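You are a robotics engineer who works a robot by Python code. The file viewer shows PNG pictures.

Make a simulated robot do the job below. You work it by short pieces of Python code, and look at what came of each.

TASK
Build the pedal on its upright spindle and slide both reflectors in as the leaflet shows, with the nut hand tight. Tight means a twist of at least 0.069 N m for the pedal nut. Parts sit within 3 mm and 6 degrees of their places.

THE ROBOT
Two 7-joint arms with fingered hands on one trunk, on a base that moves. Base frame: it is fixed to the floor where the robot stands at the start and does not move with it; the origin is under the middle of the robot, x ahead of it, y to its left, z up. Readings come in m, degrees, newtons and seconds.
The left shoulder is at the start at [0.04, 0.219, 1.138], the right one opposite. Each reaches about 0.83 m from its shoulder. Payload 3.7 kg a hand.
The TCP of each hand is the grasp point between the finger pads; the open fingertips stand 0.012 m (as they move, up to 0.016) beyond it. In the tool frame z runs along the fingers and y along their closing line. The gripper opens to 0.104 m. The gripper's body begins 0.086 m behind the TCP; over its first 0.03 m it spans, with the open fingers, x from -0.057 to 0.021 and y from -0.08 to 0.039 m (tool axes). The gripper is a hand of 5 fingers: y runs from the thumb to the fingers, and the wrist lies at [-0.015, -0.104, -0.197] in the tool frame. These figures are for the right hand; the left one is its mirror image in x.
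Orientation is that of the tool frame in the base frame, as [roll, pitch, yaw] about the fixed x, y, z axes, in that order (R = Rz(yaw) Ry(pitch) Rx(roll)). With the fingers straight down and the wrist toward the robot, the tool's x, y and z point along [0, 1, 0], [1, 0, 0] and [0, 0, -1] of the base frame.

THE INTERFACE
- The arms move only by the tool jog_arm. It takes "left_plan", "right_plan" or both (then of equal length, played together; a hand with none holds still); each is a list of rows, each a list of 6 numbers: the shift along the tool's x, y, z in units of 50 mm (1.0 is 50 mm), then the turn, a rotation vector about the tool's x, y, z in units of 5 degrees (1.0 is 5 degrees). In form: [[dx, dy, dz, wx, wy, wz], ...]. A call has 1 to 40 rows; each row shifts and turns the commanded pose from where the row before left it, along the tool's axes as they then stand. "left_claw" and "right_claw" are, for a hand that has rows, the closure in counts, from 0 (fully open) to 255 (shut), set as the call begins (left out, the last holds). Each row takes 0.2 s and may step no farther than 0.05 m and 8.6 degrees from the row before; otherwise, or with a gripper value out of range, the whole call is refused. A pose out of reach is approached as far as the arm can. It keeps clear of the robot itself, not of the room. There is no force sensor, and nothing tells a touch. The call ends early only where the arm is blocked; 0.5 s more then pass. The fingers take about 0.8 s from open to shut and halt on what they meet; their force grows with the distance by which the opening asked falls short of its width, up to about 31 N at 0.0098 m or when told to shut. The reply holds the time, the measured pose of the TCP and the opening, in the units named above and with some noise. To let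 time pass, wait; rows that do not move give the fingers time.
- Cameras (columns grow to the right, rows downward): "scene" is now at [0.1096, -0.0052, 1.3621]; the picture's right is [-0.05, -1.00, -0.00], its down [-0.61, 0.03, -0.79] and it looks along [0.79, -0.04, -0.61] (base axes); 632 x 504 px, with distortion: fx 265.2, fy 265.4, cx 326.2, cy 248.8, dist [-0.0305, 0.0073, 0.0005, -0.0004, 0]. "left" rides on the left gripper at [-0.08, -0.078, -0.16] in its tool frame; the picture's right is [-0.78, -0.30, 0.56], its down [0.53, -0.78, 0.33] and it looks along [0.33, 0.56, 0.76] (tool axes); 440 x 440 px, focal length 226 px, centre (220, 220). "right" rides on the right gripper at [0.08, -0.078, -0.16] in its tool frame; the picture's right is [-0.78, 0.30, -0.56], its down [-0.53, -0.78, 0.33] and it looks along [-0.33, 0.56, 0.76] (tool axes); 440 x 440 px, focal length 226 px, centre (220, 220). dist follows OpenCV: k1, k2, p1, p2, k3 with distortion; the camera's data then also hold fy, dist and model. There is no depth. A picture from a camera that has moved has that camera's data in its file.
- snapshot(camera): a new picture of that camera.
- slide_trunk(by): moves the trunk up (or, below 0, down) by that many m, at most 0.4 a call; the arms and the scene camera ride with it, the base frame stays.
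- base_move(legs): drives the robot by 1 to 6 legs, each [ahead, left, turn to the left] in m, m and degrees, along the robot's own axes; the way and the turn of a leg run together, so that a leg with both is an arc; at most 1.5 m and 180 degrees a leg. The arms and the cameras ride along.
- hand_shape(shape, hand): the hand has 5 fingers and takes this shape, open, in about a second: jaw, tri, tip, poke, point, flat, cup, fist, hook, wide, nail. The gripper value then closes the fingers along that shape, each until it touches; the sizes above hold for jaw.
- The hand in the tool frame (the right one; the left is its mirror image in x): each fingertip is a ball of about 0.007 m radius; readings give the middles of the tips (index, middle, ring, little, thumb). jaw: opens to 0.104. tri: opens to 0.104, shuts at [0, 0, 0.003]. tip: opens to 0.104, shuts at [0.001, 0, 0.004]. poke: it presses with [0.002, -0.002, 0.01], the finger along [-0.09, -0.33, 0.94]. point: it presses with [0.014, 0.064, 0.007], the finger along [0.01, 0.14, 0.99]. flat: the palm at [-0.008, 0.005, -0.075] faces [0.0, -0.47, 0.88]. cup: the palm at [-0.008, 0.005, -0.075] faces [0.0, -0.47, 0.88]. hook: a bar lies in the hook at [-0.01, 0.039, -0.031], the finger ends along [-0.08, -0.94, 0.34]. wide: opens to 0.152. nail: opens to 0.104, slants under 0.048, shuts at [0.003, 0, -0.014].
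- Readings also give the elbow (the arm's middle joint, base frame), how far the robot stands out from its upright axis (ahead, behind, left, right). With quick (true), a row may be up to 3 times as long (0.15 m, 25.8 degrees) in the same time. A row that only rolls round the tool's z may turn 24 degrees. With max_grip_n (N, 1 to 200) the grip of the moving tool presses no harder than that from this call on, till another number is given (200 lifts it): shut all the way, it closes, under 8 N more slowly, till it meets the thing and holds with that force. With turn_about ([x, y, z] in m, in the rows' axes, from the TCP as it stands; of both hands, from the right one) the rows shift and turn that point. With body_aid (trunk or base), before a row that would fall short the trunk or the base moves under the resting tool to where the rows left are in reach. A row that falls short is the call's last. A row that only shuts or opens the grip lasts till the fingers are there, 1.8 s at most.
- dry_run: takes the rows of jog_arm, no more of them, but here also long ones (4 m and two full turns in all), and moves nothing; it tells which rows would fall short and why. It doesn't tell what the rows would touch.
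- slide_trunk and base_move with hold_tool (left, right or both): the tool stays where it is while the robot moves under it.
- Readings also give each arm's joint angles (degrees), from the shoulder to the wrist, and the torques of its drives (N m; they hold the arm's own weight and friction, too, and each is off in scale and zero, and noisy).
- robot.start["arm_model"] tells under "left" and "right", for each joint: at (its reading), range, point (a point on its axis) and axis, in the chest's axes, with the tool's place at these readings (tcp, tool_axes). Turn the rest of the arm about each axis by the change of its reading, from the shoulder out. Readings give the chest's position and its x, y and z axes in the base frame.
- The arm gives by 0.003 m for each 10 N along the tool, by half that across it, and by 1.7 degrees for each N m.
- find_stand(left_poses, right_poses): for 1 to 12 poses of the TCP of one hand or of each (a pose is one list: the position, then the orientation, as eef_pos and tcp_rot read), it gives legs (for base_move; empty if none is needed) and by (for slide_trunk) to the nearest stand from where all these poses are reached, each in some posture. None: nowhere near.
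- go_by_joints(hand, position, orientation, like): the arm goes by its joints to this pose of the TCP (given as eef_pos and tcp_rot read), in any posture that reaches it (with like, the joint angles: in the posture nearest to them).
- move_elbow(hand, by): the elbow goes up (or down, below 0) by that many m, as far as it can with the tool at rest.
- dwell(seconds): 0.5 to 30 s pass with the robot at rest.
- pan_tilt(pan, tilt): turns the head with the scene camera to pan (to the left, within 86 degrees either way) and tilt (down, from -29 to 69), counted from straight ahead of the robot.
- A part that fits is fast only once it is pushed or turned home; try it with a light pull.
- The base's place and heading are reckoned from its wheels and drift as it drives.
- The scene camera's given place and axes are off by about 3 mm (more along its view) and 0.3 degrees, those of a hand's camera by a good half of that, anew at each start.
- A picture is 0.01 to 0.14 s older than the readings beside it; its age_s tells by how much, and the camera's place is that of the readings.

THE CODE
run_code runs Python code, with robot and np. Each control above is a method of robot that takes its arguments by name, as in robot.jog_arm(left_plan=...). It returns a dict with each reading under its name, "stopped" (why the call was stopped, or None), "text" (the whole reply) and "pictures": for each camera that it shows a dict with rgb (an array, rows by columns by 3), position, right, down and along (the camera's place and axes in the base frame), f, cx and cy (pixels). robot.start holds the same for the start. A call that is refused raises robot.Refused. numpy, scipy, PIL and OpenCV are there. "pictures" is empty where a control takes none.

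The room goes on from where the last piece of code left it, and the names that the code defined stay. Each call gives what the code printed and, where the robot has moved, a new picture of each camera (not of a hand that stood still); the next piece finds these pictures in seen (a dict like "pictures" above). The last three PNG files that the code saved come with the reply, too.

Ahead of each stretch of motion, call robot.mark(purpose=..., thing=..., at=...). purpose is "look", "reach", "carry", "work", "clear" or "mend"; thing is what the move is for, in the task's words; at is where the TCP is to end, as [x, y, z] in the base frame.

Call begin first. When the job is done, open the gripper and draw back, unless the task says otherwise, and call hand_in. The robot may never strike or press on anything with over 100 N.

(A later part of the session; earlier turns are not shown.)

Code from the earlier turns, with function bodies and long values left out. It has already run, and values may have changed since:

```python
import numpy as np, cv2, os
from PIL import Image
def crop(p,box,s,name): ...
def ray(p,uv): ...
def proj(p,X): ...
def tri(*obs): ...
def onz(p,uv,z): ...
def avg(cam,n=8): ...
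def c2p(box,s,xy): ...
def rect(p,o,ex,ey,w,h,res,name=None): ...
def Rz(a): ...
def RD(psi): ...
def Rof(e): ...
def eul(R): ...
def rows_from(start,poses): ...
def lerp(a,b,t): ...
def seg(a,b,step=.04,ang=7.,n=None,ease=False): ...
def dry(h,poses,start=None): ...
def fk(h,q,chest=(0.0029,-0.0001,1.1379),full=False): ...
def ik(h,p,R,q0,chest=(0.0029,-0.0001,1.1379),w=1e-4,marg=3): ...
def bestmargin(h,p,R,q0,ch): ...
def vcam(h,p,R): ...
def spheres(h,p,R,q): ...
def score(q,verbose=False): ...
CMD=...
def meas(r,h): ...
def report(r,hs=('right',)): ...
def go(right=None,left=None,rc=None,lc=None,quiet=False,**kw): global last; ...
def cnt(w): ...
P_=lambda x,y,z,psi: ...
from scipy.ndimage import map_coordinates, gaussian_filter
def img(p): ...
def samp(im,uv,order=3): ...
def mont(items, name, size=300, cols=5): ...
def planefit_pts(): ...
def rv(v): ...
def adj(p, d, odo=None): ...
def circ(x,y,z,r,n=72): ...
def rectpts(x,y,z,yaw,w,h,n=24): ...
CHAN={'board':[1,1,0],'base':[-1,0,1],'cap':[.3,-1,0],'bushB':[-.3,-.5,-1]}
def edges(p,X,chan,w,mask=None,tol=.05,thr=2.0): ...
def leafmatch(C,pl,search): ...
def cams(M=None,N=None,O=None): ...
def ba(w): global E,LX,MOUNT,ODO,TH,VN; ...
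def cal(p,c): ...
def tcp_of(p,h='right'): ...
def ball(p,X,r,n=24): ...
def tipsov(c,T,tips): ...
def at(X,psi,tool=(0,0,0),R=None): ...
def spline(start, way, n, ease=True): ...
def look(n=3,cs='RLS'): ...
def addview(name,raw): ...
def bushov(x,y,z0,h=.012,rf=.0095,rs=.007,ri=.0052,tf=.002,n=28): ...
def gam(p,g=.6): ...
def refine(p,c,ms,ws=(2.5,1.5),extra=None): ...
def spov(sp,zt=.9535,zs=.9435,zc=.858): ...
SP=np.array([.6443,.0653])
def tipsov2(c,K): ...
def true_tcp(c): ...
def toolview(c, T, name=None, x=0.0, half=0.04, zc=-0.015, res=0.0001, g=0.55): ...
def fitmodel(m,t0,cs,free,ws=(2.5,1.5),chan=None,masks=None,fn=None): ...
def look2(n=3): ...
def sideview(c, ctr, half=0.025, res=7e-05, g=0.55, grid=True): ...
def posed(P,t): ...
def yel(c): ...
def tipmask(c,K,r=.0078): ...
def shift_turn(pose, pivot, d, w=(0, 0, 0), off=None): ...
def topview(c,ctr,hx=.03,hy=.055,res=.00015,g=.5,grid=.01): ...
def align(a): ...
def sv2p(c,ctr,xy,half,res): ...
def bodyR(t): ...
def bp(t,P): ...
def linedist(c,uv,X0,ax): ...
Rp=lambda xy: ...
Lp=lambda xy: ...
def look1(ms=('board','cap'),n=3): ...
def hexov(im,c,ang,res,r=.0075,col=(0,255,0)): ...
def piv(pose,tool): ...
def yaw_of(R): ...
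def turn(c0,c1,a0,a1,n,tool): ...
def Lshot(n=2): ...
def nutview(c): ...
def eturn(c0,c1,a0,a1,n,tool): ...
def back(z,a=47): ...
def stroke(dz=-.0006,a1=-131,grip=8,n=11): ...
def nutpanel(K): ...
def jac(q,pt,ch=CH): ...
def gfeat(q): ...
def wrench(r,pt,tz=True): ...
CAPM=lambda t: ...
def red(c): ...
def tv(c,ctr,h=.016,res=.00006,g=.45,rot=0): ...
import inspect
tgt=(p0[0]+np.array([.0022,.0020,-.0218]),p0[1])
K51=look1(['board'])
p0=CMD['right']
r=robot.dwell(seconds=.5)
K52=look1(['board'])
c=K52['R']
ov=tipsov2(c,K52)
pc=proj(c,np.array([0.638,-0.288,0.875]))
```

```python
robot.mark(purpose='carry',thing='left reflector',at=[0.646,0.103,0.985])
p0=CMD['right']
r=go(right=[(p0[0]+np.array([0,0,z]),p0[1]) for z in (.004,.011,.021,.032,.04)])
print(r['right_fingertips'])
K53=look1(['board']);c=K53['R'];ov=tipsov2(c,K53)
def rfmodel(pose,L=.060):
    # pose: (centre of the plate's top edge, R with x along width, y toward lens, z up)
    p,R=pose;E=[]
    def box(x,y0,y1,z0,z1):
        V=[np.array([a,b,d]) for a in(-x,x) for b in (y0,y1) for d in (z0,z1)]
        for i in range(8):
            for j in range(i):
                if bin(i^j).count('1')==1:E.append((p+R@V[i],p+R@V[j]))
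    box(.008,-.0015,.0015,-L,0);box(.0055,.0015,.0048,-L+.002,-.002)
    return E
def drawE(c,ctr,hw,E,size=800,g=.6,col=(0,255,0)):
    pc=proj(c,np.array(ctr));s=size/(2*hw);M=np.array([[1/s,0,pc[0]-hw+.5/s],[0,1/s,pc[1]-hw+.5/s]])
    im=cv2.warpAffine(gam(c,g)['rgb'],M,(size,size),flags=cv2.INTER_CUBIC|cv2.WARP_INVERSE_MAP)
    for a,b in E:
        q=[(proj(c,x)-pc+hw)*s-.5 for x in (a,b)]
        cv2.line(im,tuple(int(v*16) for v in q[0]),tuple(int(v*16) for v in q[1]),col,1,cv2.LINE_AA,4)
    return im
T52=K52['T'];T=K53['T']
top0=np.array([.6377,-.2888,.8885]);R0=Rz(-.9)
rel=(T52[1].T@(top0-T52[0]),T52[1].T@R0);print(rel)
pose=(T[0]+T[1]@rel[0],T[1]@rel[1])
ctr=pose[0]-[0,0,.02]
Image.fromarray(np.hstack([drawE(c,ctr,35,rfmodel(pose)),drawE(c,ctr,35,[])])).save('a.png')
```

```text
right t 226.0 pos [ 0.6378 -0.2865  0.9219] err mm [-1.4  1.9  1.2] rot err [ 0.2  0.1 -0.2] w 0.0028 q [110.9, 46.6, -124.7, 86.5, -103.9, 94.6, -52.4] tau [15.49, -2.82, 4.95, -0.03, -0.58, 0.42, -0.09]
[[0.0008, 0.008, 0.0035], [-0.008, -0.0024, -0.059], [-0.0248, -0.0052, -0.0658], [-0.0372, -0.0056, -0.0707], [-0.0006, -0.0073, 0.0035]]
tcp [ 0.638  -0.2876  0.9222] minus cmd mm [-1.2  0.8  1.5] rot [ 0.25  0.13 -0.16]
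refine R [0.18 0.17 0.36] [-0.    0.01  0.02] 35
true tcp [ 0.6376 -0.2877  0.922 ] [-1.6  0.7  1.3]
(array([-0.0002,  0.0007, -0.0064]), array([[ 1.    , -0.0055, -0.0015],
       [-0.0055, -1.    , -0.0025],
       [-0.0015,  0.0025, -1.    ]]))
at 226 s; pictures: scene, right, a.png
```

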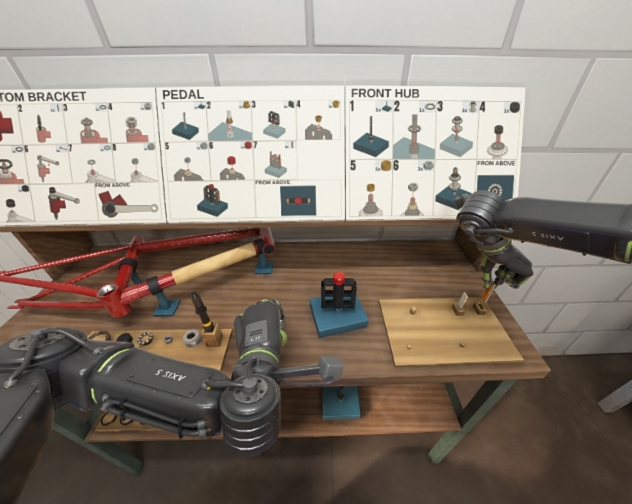

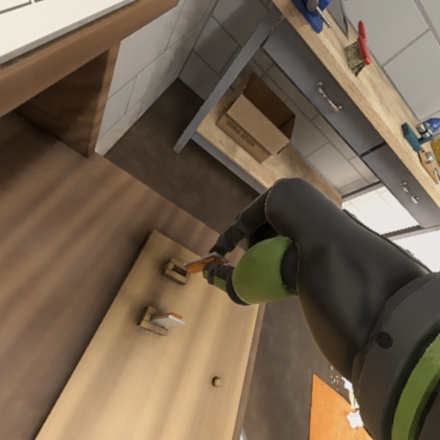

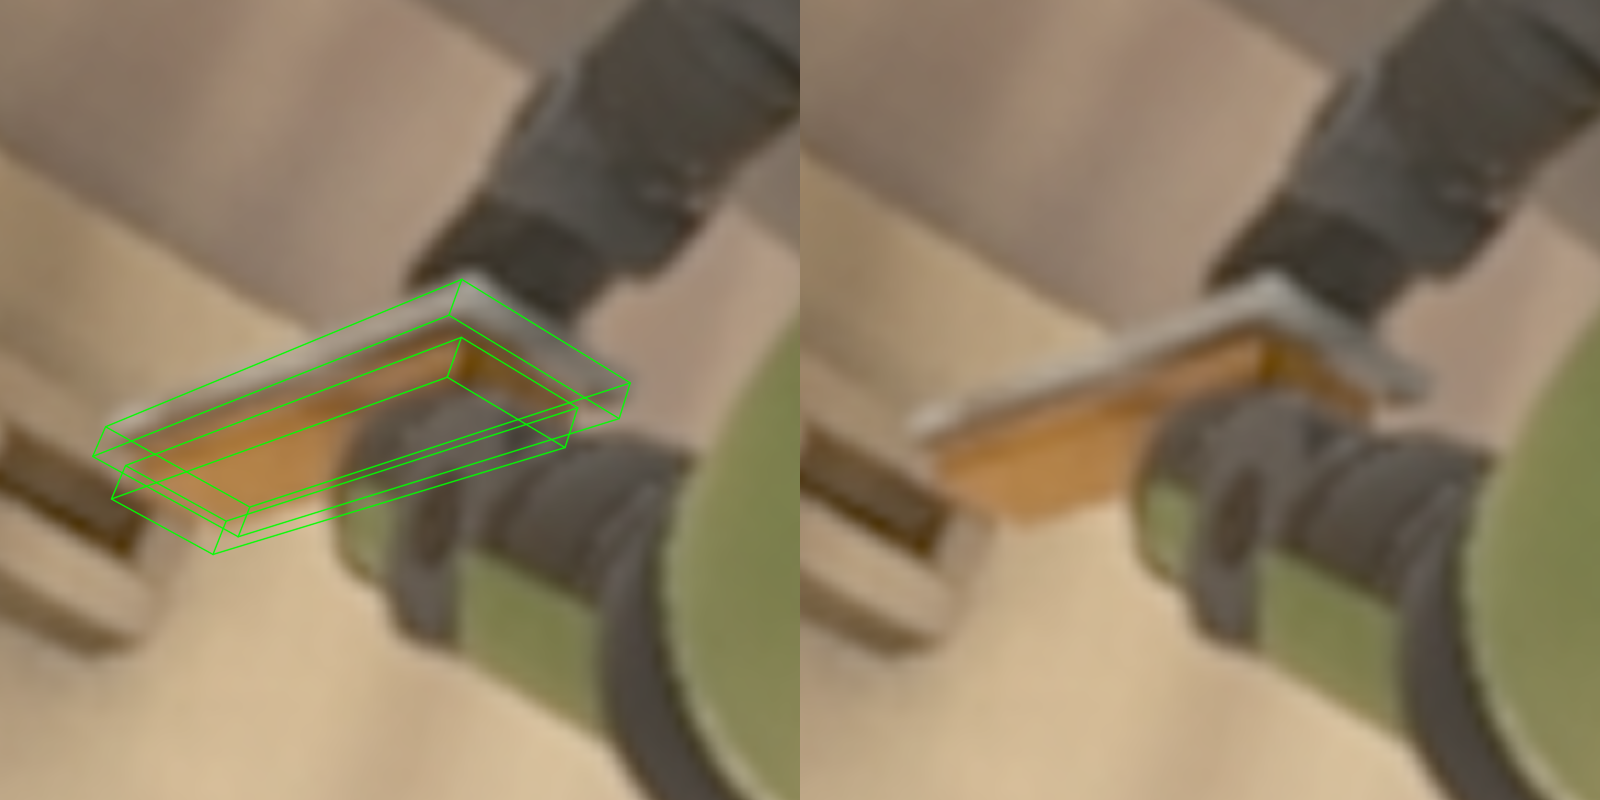

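```python
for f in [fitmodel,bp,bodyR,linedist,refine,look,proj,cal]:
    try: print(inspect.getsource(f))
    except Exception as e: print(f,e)
def bodyE(yaw,side=None,sp=SP):
    Z=Rz(yaw);O=np.array([sp[0],sp[1],0]);E=[]
    def box(x0,x1,y0,y1,z0,z1):
        V=[np.array([a,b,d]) for a in(x0,x1) for b in (y0,y1) for d in (z0,z1)]
        for i in range(8):
            for j in range(i):
                if bin(i^j).count('1')==1:E.append((O+Z@V[i],O+Z@V[j]))
    for s in ([1,-1] if side is None else [side]):
        box(-.008,.008,s*.012,s*.030,.9357,.9437)
        box(-.008,.008,s*.030,s*.034,.868,.9387)
        for t in (1,-1):
            box(t*.0083,t*.0113,s*.034,s*.0394,.872,.9322)
            box(t*.0059,t*.0083,s*.0374,s*.0394,.872,.9322)
    return E
L=Lshot(4);S=cal(avg('scene',6),'S')
ctr=[SP[0],SP[1],.91]
Image.fromarray(np.hstack([drawE(L,ctr,55,bodyE(-3),900,.45),drawE(L,ctr,55,[],900,.45)])).save('a.png')
Image.fromarray(np.hstack([drawE(S,ctr,30,bodyE(-3),900,.45),drawE(S,ctr,30,[],900,.45)])).save('b.png')
```

```text
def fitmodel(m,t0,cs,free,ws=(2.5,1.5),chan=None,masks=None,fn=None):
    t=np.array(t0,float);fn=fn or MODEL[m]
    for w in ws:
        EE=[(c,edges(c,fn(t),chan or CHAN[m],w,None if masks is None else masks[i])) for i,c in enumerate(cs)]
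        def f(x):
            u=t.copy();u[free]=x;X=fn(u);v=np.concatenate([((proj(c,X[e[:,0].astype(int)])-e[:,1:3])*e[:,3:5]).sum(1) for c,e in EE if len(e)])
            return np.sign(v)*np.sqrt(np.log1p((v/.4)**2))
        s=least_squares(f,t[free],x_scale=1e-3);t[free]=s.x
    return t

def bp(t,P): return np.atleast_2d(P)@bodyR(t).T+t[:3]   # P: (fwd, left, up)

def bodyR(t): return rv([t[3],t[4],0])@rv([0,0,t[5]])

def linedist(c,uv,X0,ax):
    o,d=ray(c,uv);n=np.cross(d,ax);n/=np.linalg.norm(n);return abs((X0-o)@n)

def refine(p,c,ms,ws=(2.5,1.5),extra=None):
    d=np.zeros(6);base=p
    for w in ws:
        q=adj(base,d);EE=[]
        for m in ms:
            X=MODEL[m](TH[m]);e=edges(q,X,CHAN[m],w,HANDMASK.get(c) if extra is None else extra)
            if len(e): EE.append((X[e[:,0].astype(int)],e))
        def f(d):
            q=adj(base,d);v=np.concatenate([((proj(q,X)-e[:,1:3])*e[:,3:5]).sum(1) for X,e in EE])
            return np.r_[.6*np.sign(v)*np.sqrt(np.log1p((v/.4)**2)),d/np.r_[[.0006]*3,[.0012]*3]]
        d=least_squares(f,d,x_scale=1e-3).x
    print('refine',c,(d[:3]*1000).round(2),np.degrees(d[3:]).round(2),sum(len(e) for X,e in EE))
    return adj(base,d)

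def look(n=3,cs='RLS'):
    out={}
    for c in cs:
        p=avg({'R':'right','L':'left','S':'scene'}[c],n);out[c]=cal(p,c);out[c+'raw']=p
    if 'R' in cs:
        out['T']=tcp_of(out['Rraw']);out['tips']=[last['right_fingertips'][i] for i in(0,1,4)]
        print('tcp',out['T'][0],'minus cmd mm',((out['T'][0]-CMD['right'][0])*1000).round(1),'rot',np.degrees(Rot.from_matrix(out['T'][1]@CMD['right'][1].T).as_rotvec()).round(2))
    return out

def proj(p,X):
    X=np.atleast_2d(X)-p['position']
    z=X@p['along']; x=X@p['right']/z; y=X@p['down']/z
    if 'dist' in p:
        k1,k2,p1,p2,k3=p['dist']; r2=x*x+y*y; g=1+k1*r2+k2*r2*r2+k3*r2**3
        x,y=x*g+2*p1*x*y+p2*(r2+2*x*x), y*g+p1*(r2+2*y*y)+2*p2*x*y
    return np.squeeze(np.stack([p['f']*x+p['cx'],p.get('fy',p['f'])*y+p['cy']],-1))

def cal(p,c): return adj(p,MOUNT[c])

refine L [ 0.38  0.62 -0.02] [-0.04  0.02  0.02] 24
at 226 s; pictures: a.png, b.png
```

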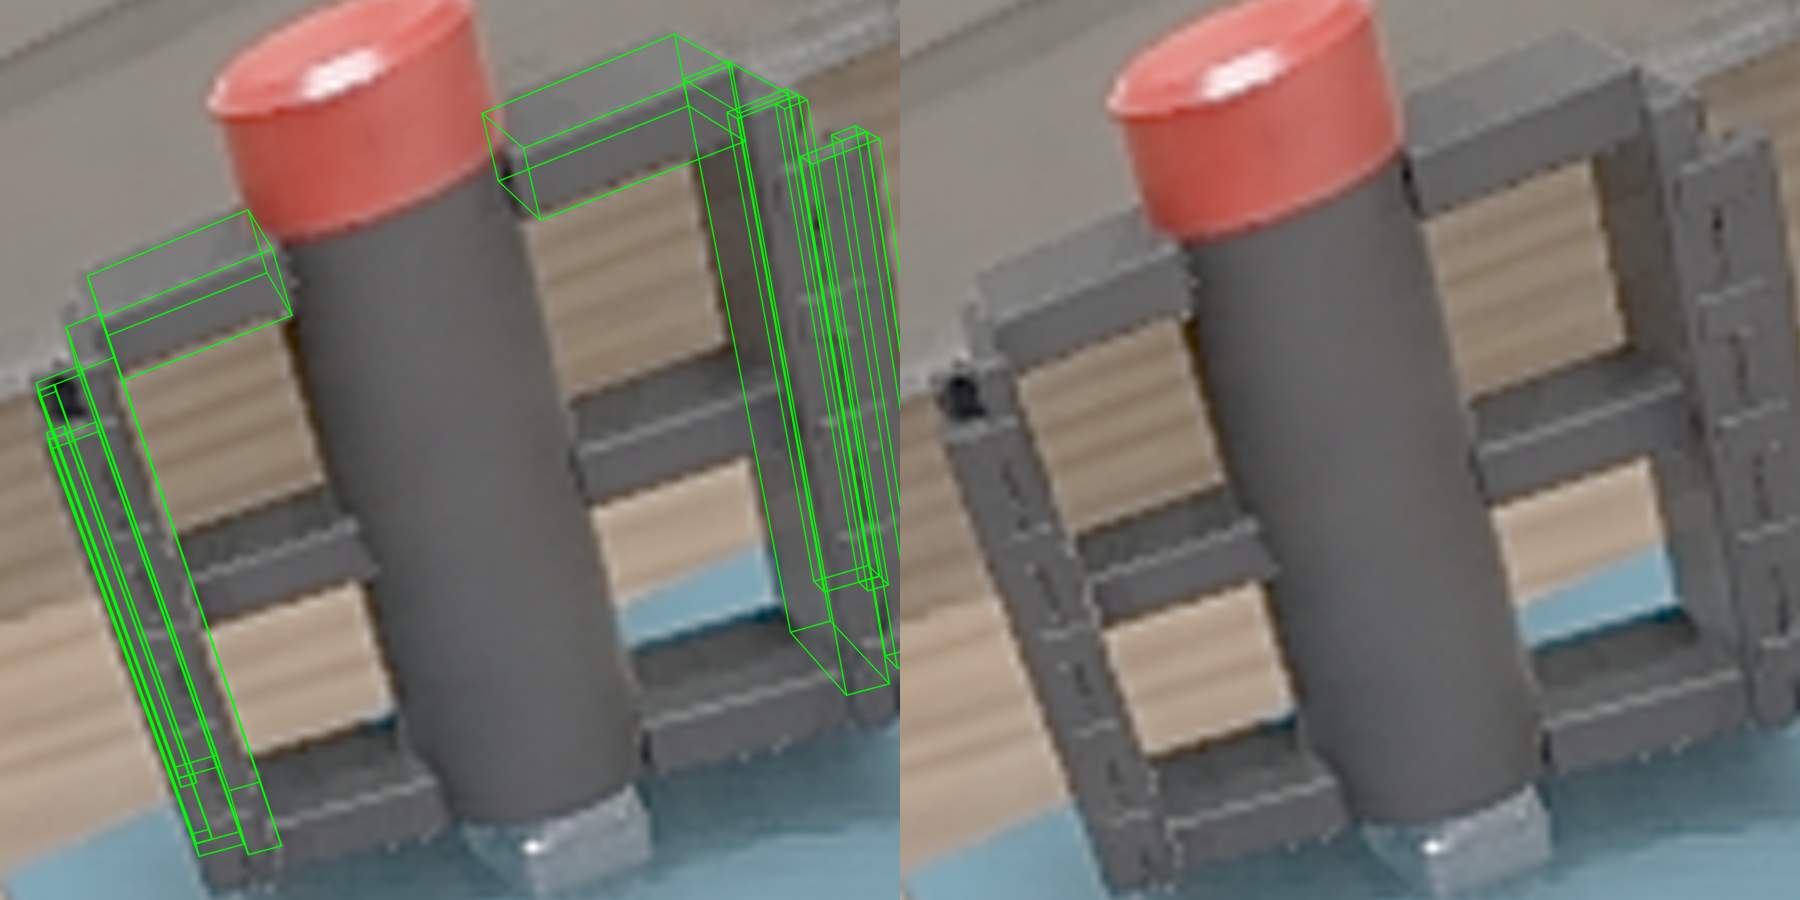

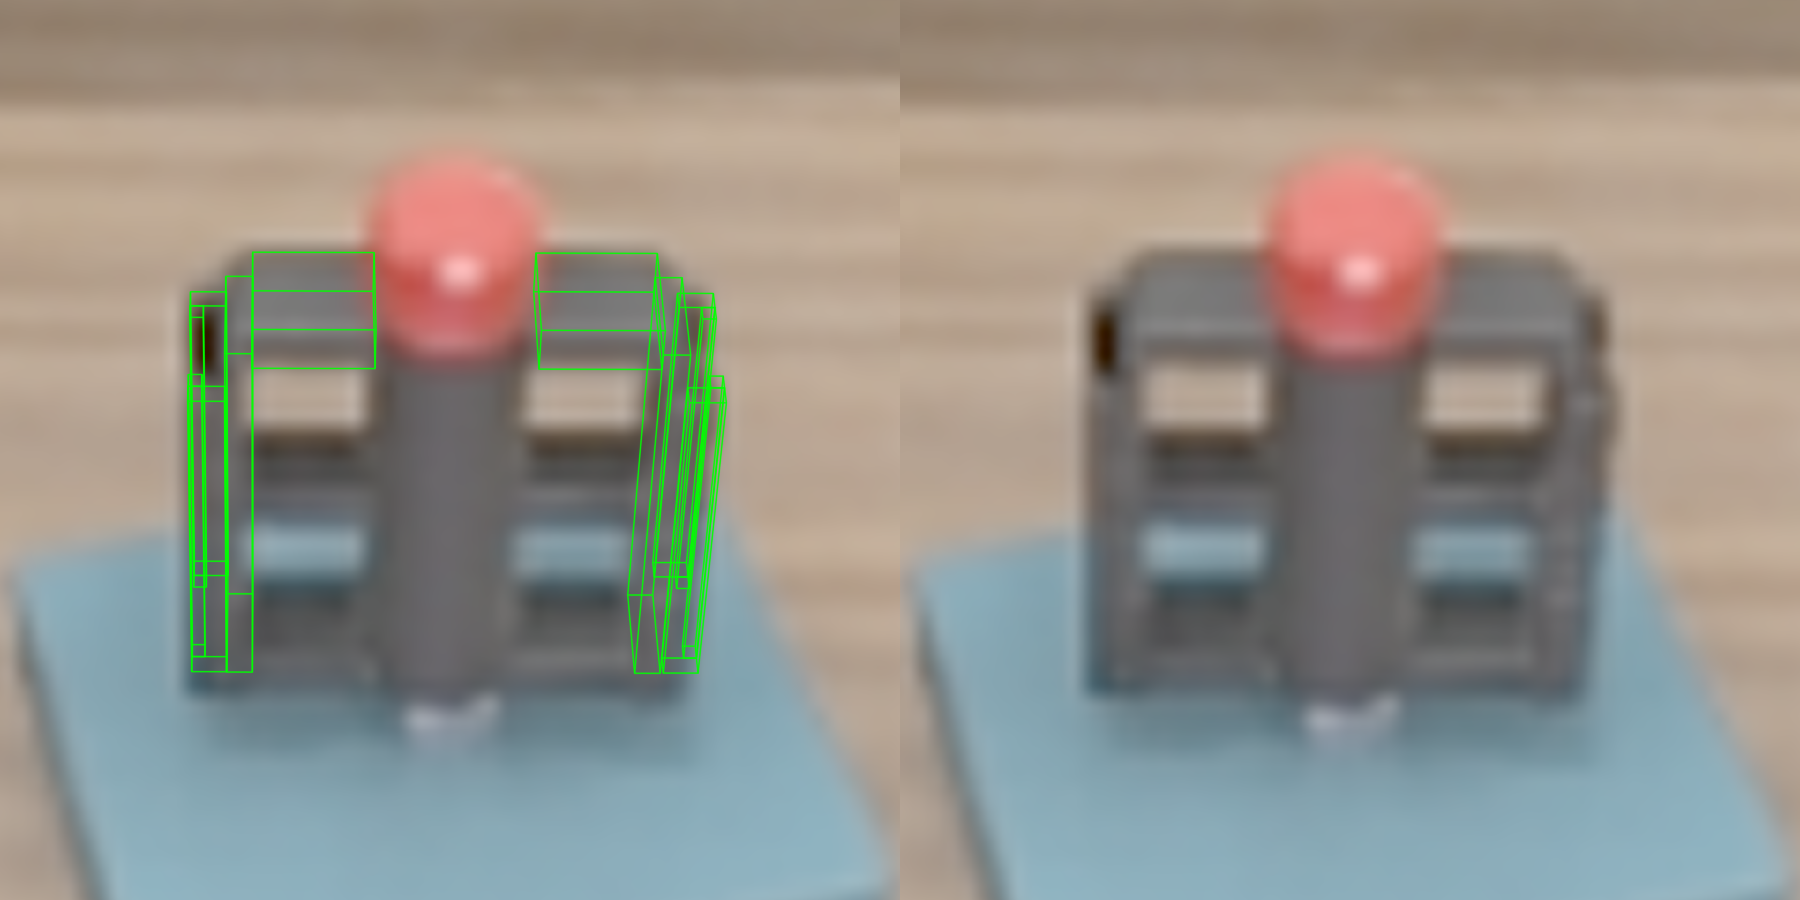

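```python
RB=np.array([-.0002,.002,.0536])
def slot(yaw,side,u=.0357,z=.9322,t=0.): return np.array([SP[0],SP[1],0])+Rz(yaw)@np.array([t,side*u,z])
hov=at(slot(-3,1,.0377,.945),-93,RB)
p0=CMD['right']
way=[(np.array([.6395,-.276,.965]),RD(-91)),(np.array([.642,-.12,1.025]),RD(-92)),(np.array([.646,.065,1.033]),RD(-93)),(hov[0]+[0,-.001,.012],RD(-93)),hov]
P=spline(p0,way,17)
for p in P: print(p[0])
print(dry('right',P))
```

```text
Traceback (most recent call last):
  File "code97", line 7, in <module>
    P=spline(p0,way,17)
  File "code20", line 10, in spline
    W=[start]+list(way);P=np.array([w[0] for w in W]);Rs=Rot.from_matrix([w[1] for w in W])
                                                         ~~~~~~~~~~~~~~~^^^^^^^^^^^^^^^^^^^
ValueError: setting an array element with a sequence. The requested array has an inhomogeneous shape after 2 dimensions. The detected shape was (6, 3) + inhomogeneous part.
at 226 s; pictures: none, as the robot has not moved
```

```python
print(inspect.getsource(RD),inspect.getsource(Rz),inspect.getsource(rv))
print(RD(-91),p0,hov)
import types
g=globals()
for n,f in list(g.items()):
    if isinstance(f,types.FunctionType):
        def names(co):
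            s=set(co.co_names)
            for k in co.co_consts:
                if isinstance(k,types.CodeType): s|=names(k)
            return s
        u=names(f.__code__)&{'R0','RB','L','S','T','P','c','ov','pc','rel','pose','ctr','top0','tgt','way','hov','slot','s','r','p0','g','n','f'}
        if u: print(n,u)
```

```text
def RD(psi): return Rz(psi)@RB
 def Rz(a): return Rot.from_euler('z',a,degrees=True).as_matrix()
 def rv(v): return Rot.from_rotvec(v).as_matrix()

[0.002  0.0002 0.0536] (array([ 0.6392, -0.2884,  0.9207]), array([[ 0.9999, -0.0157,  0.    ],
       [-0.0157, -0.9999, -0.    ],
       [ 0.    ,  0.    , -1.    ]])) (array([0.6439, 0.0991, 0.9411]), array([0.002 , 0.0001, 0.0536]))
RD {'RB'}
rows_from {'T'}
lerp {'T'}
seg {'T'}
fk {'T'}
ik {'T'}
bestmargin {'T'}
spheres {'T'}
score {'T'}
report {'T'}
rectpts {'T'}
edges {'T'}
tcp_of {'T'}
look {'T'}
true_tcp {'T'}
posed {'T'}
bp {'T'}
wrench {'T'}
at 226 s; pictures: none, as the robot has not moved
```

```python
RB=np.array([[0,1.,0],[1,0,0],[0,0,-1]])
print(np.abs(RD(-90.9)-CMD['right'][1]).max())
RFB=np.array([-.0002,.002,.0536])
hov=at(slot(-3,1,.0377,.945),-93,RFB)
p0=CMD['right']
way=[(np.array([.6395,-.276,.965]),RD(-91)),(np.array([.642,-.12,1.025]),RD(-92)),(np.array([.646,.065,1.033]),RD(-93)),(hov[0]+[0,-.001,.012],RD(-93)),hov]
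P=spline(p0,way,17)
for p in P: print(p[0])
print(dry('right',P))
```

```text
3.469446951953614e-18
[ 0.6392 -0.2873  0.9322]
[ 0.6393 -0.2835  0.9479]
[ 0.6395 -0.2765  0.9641]
[ 0.6397 -0.2627  0.9787]
[ 0.6402 -0.2364  0.994 ]
[ 0.6407 -0.1999  1.0082]
[ 0.6414 -0.158   1.0193]
[ 0.642  -0.1178  1.0252]
[ 0.6428 -0.0781  1.028 ]
[ 0.6437 -0.0366  1.0302]
[0.6445 0.0029 1.0318]
[0.6453 0.0375 1.0327]
[0.646 0.065 1.033]
[0.6467 0.0891 1.0242]
[0.6471 0.1024 1.0115]
[0.6471 0.1037 1.0033]
[0.6471 0.1039 0.9976]
every row is in reach
right fingertips at the last pose, as now bent (base frame): [[0.648, 0.097, 0.994], [0.639, 0.107, 1.057], [0.622, 0.111, 1.064], [0.61, 0.112, 1.069], [0.648, 0.113, 0.995]]
at 226 s; pictures: scene
```

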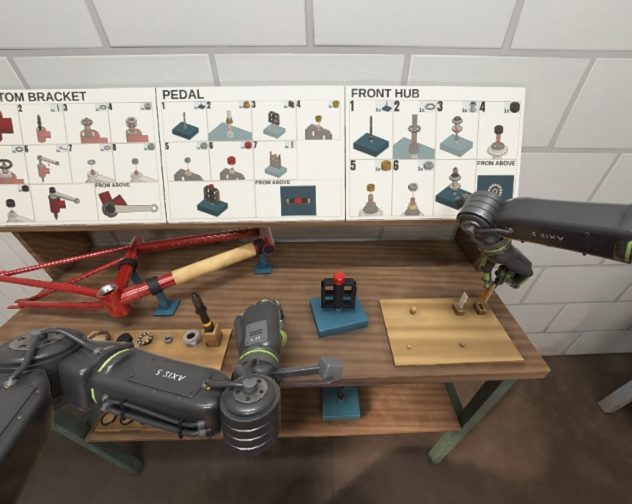

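```python
r=go(right=P)
K54=look2()
def show(K,yaw,side,ctr=None,hwR=30,hwL=28,name='a.png',rf=True):
    T=K['T'];pose=(T[0]+T[1]@rel[0],T[1]@rel[1])
    ctr=slot(yaw,side,z=.94) if ctr is None else ctr
    E=bodyE(yaw,side)+(rfmodel(pose) if rf else [])
    Image.fromarray(np.vstack([np.hstack([drawE(K[k],ctr,h,E,750,.45),drawE(K[k],ctr,h,[],750,.45)]) for k,h in (('R',hwR),('L',hwL))])).save(name)
show(K54,-3,1)
```

```text
right t 229.9 pos [0.6475 0.1061 0.9993] err mm [0.4 2.2 1.7] rot err [-0.09  0.21 -0.2 ] w 0.0028 q [108.1, -11.3, -112.0, 48.7, -80.2, 114.8, -35.5] tau [18.78, 1.95, 3.09, -0.24, -0.41, 0.52, -0.05]
tcp [0.6472 0.105  1.    ] minus cmd mm [0.2 1.  2.4] rot [ 0.15  0.23 -0.1 ]
refine R [-0.06  0.34 -0.02] [-0.03 -0.01 -0.01] 27
refine L [ 0.32  0.55 -0.12] [-0.03  0.02  0.02] 34
true tcp [0.6471 0.1053 0.9998] [0.  1.4 2.2]
at 230 s; pictures: scene, right, a.png
```

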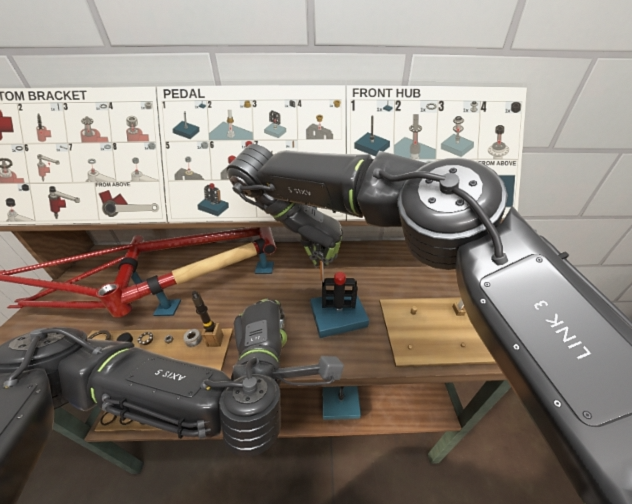

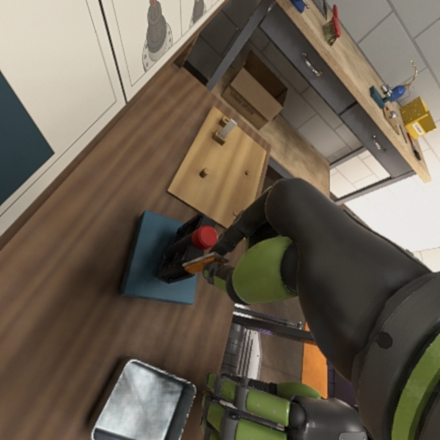

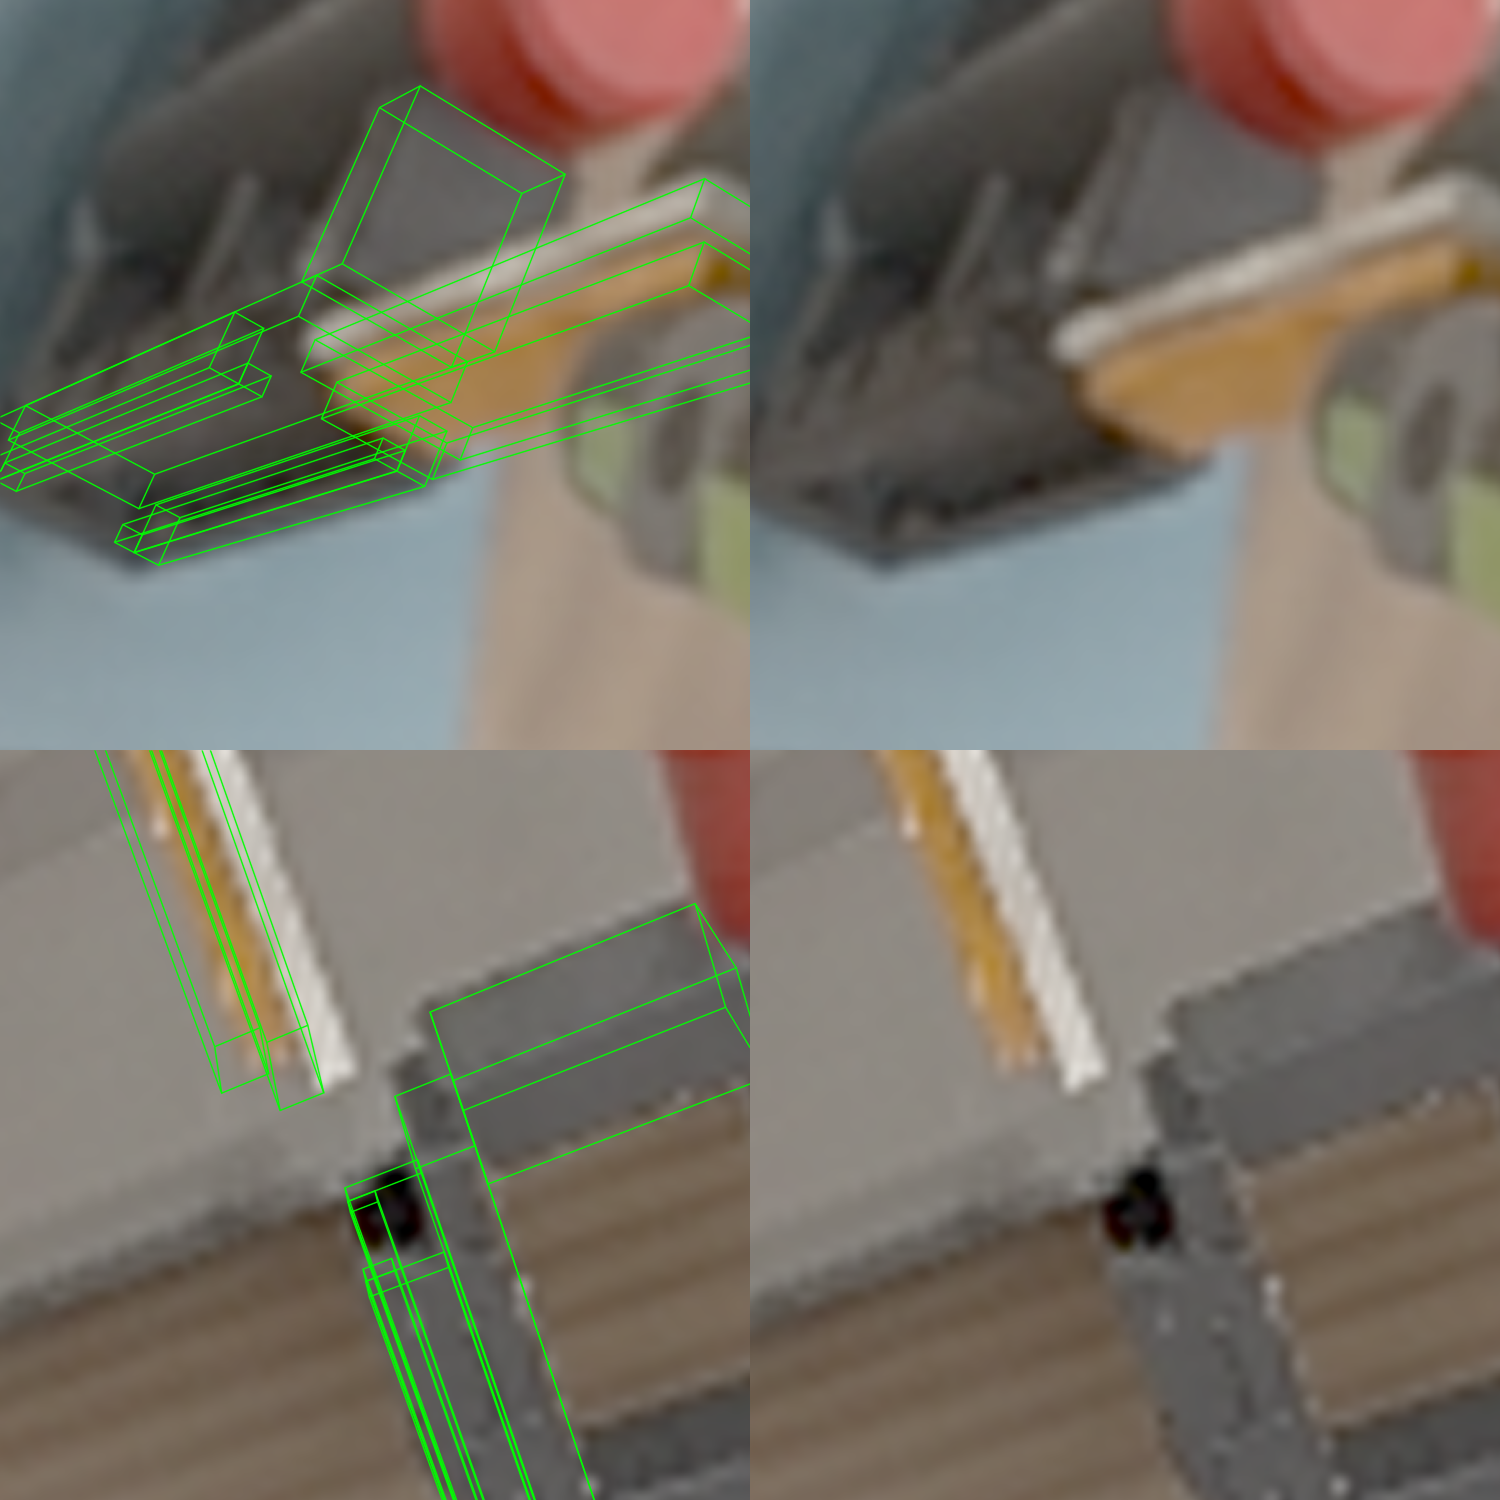

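```python
K=K54
def Lrect(K,yaw,side,t,u0=.022,u1=.052,z0=.92,z1=1.01,res=.0001,g=.5,cam='L'):
    # view on the body's upright plane at tangential offset t; u grows outward (drawn to the left for side=1)
    Z=Rz(yaw);e1=Z@np.array([0,-1.,0]);O=slot(yaw,side,u1 if side>0 else u0,z1,t)
    im=rect(gam(K[cam],g),O,e1,np.array([0,0,-1.]),u1-u0,z1-z0,res).copy()
    for u in np.arange(np.ceil(u0/.002)*.002,u1,.002):
        for z in np.arange(np.ceil(z0/.005)*.005,z1,.005):
            cv2.circle(im,(int(round(((u1-u) if side>0 else (u-u0))/res)),int(round((z1-z)/res))),2 if abs(u-.034)<1e-5 else 1,(255,0,255) if abs(z-.94)<1e-5 else (0,255,0),-1)
    return im
a=Lrect(K,-3,1,-.008,res=.00007)
b=drawE(K['R'],slot(-3,1,z=.97),32,[],a.shape[0],.5)
Image.fromarray(np.hstack([a,b])).save('a.png');print(a.shape,K['L']['position'],K['R']['position'])
```

```text
(1285, 428, 3) [0.417  0.1073 1.0204] [0.7325 0.1802 1.1604]
at 230 s; pictures: a.png
```

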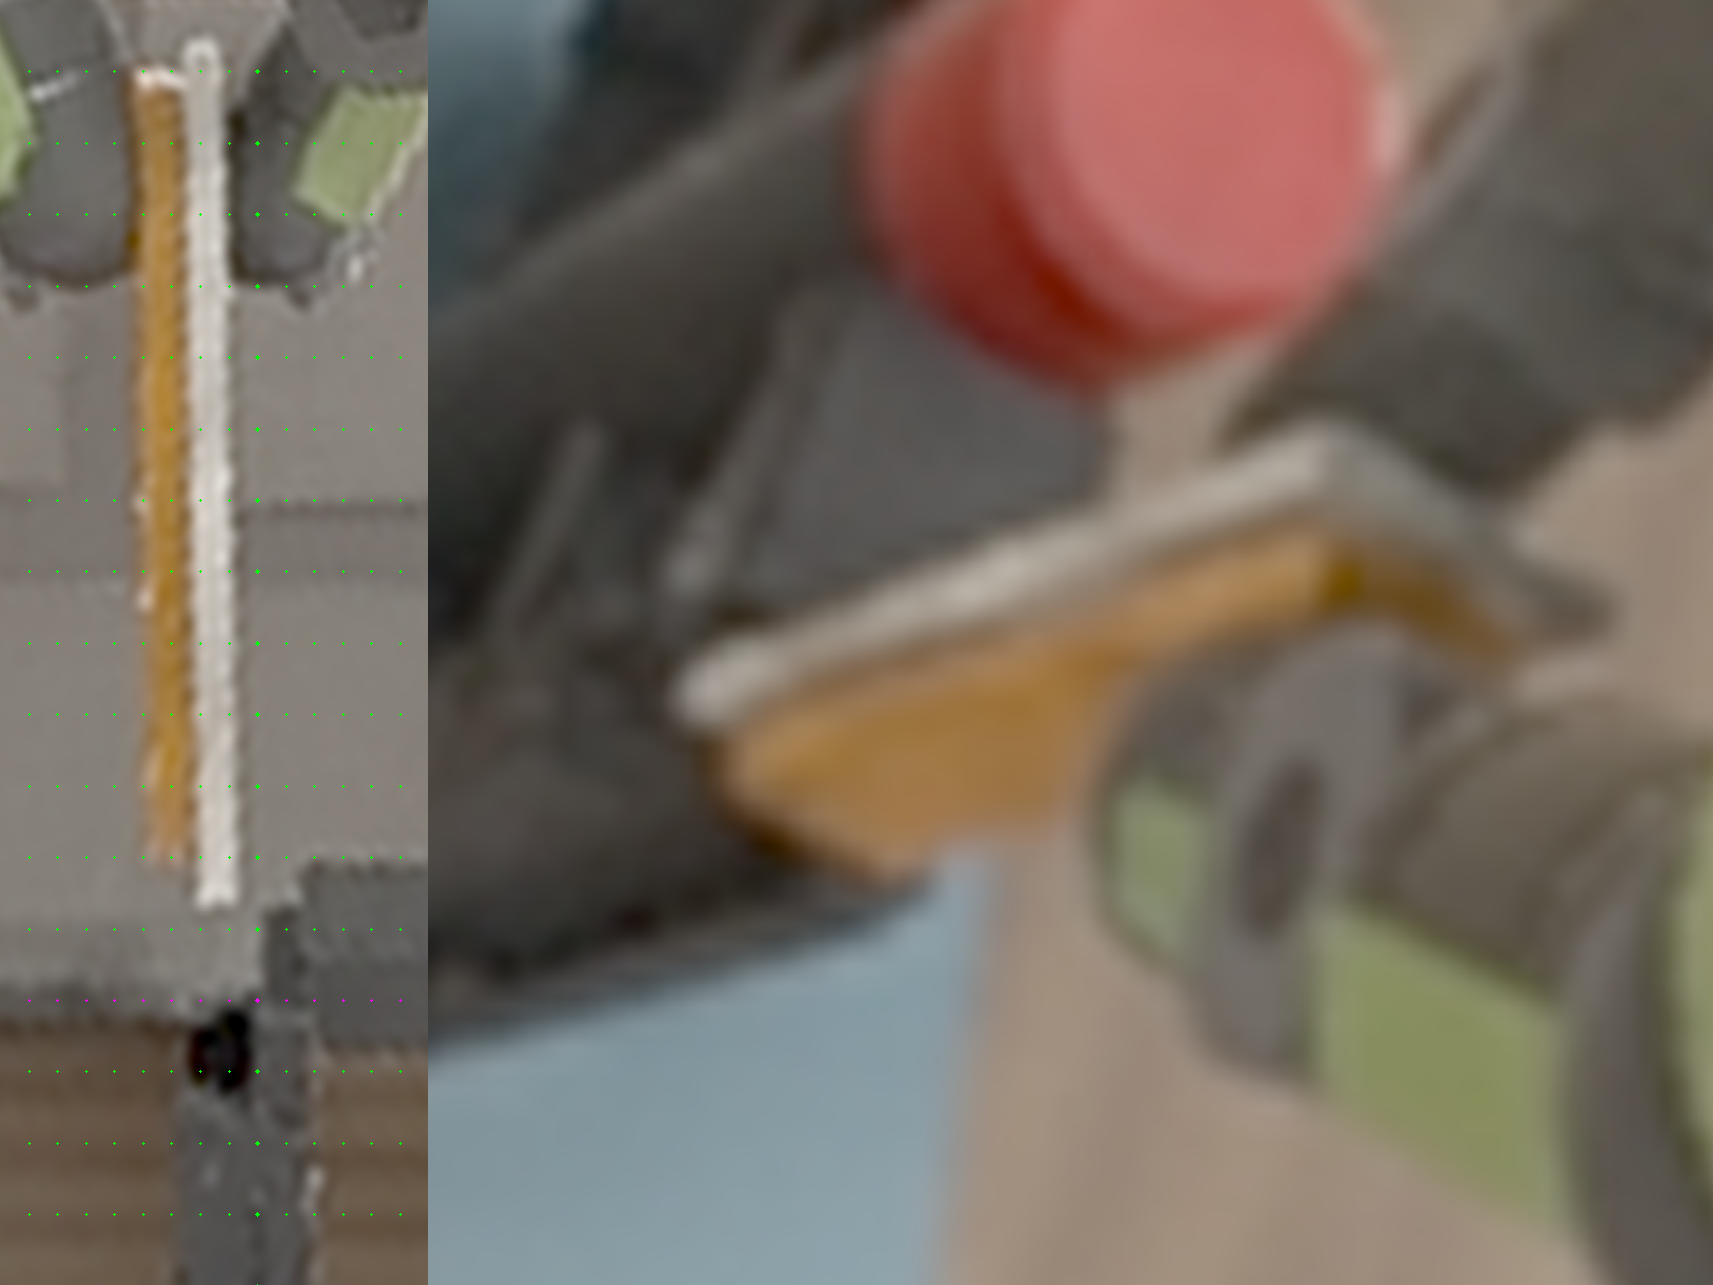

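```python
print(CHAN)
K55=look2(8);K=K55
c=K['R']
a=drawE(c,slot(-3,1,.02,z=.92),42,bodyE(-3),900,.35);b=drawE(c,slot(-3,1,.02,z=.92),42,[],900,.35)
Image.fromarray(np.hstack([a,b])).save('a.png')
```

```text
{'board': [1, 1, 0], 'base': [-1, 0, 1], 'cap': [0.3, -1, 0], 'bushB': [-0.3, -0.5, -1]}
tcp [0.6472 0.105  1.    ] minus cmd mm [0.2 1.  2.4] rot [ 0.15  0.23 -0.1 ]
refine R [-0.01  0.38  0.03] [-0.03 -0.   -0.01] 29
refine L [ 0.37  0.55 -0.12] [-0.03  0.03  0.02] 33
true tcp [0.647  0.1053 0.9998] [-0.1  1.4  2.2]
at 230 s; pictures: a.png
```

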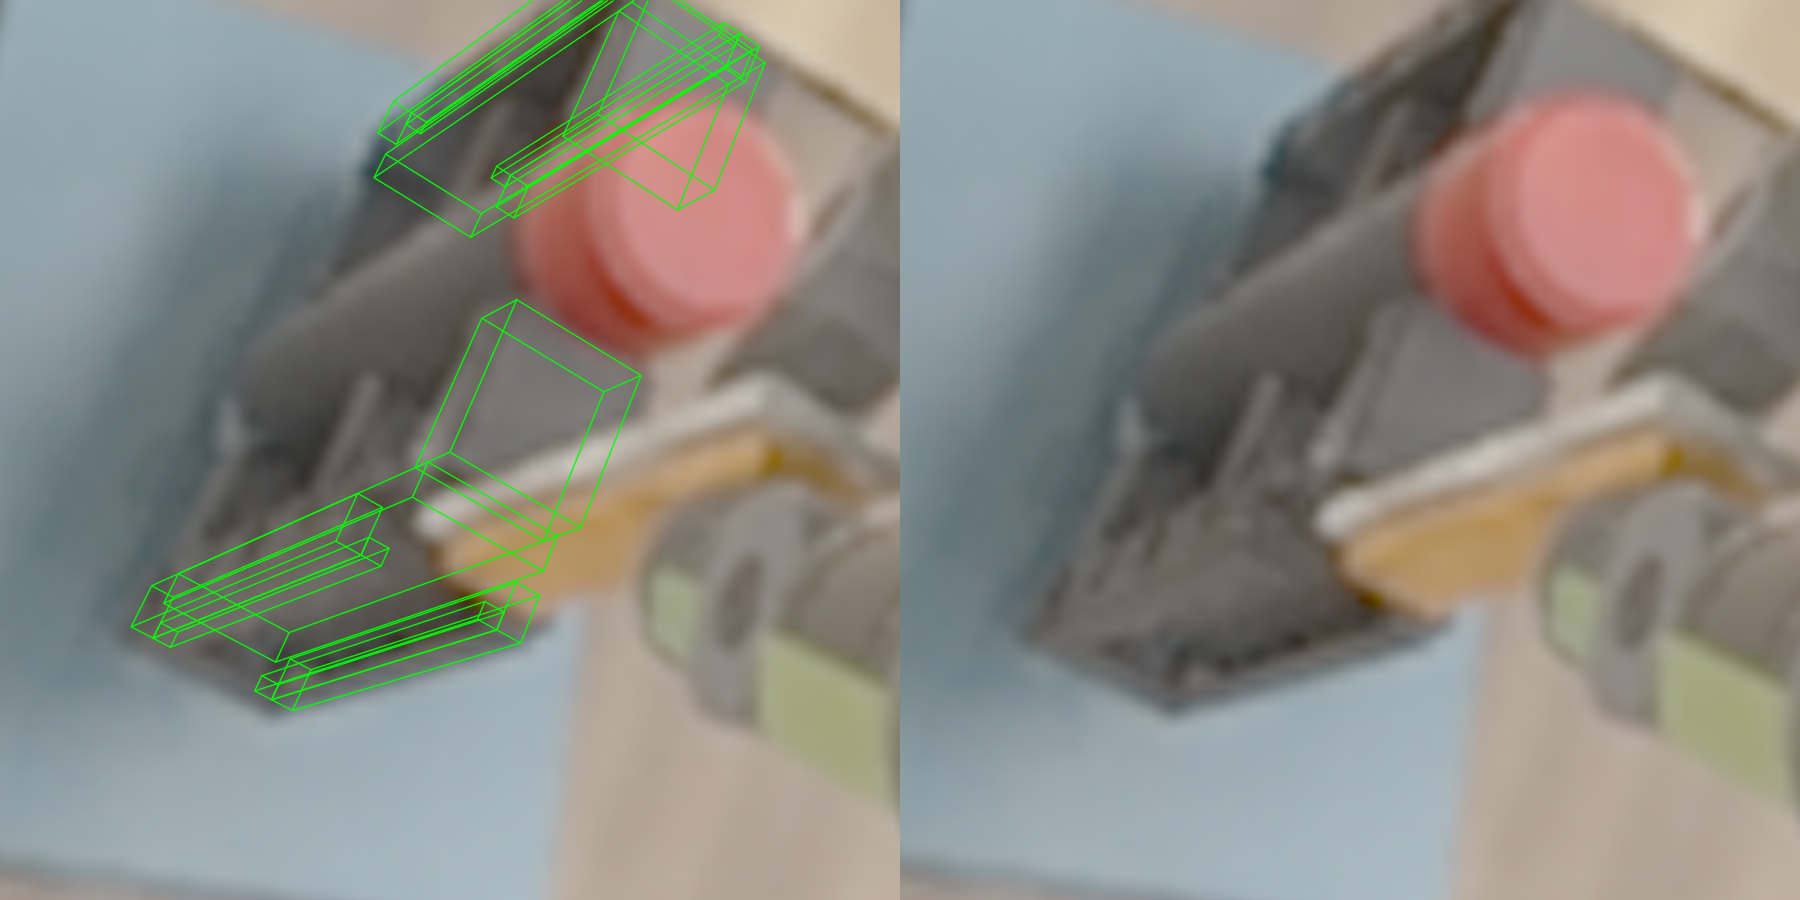

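```python
def prof(c,A,B,chan=(1/3,1/3,1/3),w=3.,n=25):
    # mean profile across the picture of the 3D edge A-B; normal = left of A->B in the picture
    a,b=proj(c,A),proj(c,B);d=(b-a)/np.linalg.norm(b-a);nn=np.array([d[1],-d[0]])
    im=(c['f32'] if 'f32' in c else c['rgb'].astype(np.float32))@np.array(chan,np.float32)
    s=np.arange(-w,w+.001,.05);pts=a+np.linspace(0,1,n)[:,None]*(b-a)
    q=pts[:,None,:]+s[None,:,None]*nn
    v=map_coordinates(im,[q[...,1],q[...,0]],order=3).mean(0)
    return s,v,nn,(a+b)/2
def eoff(c,A,B,sign,chan=(1/3,1/3,1/3),w=2.):
    s,v,nn,m=prof(c,A,B,chan,w+1);g=sign*np.gradient(gaussian_filter(v,6),.05);ok=np.abs(s)<=w
    k=np.argmax(np.where(ok,g,-1e9));return m+s[k]*nn,nn,g[k],s[k]
c=K['R']
im1=tv(c,slot(-3,1,0,.9437),h=.042,res=.0001,g=.35,rot=-3)
im2=tv(c,slot(-3,1,.0357,.9467),h=.021,res=.00005,g=.45,rot=-3)
Image.fromarray(np.hstack([im1[:840,:840],im2[:840,:840]])).save('a.png')
```

```text
at 230 s; pictures: a.png
```

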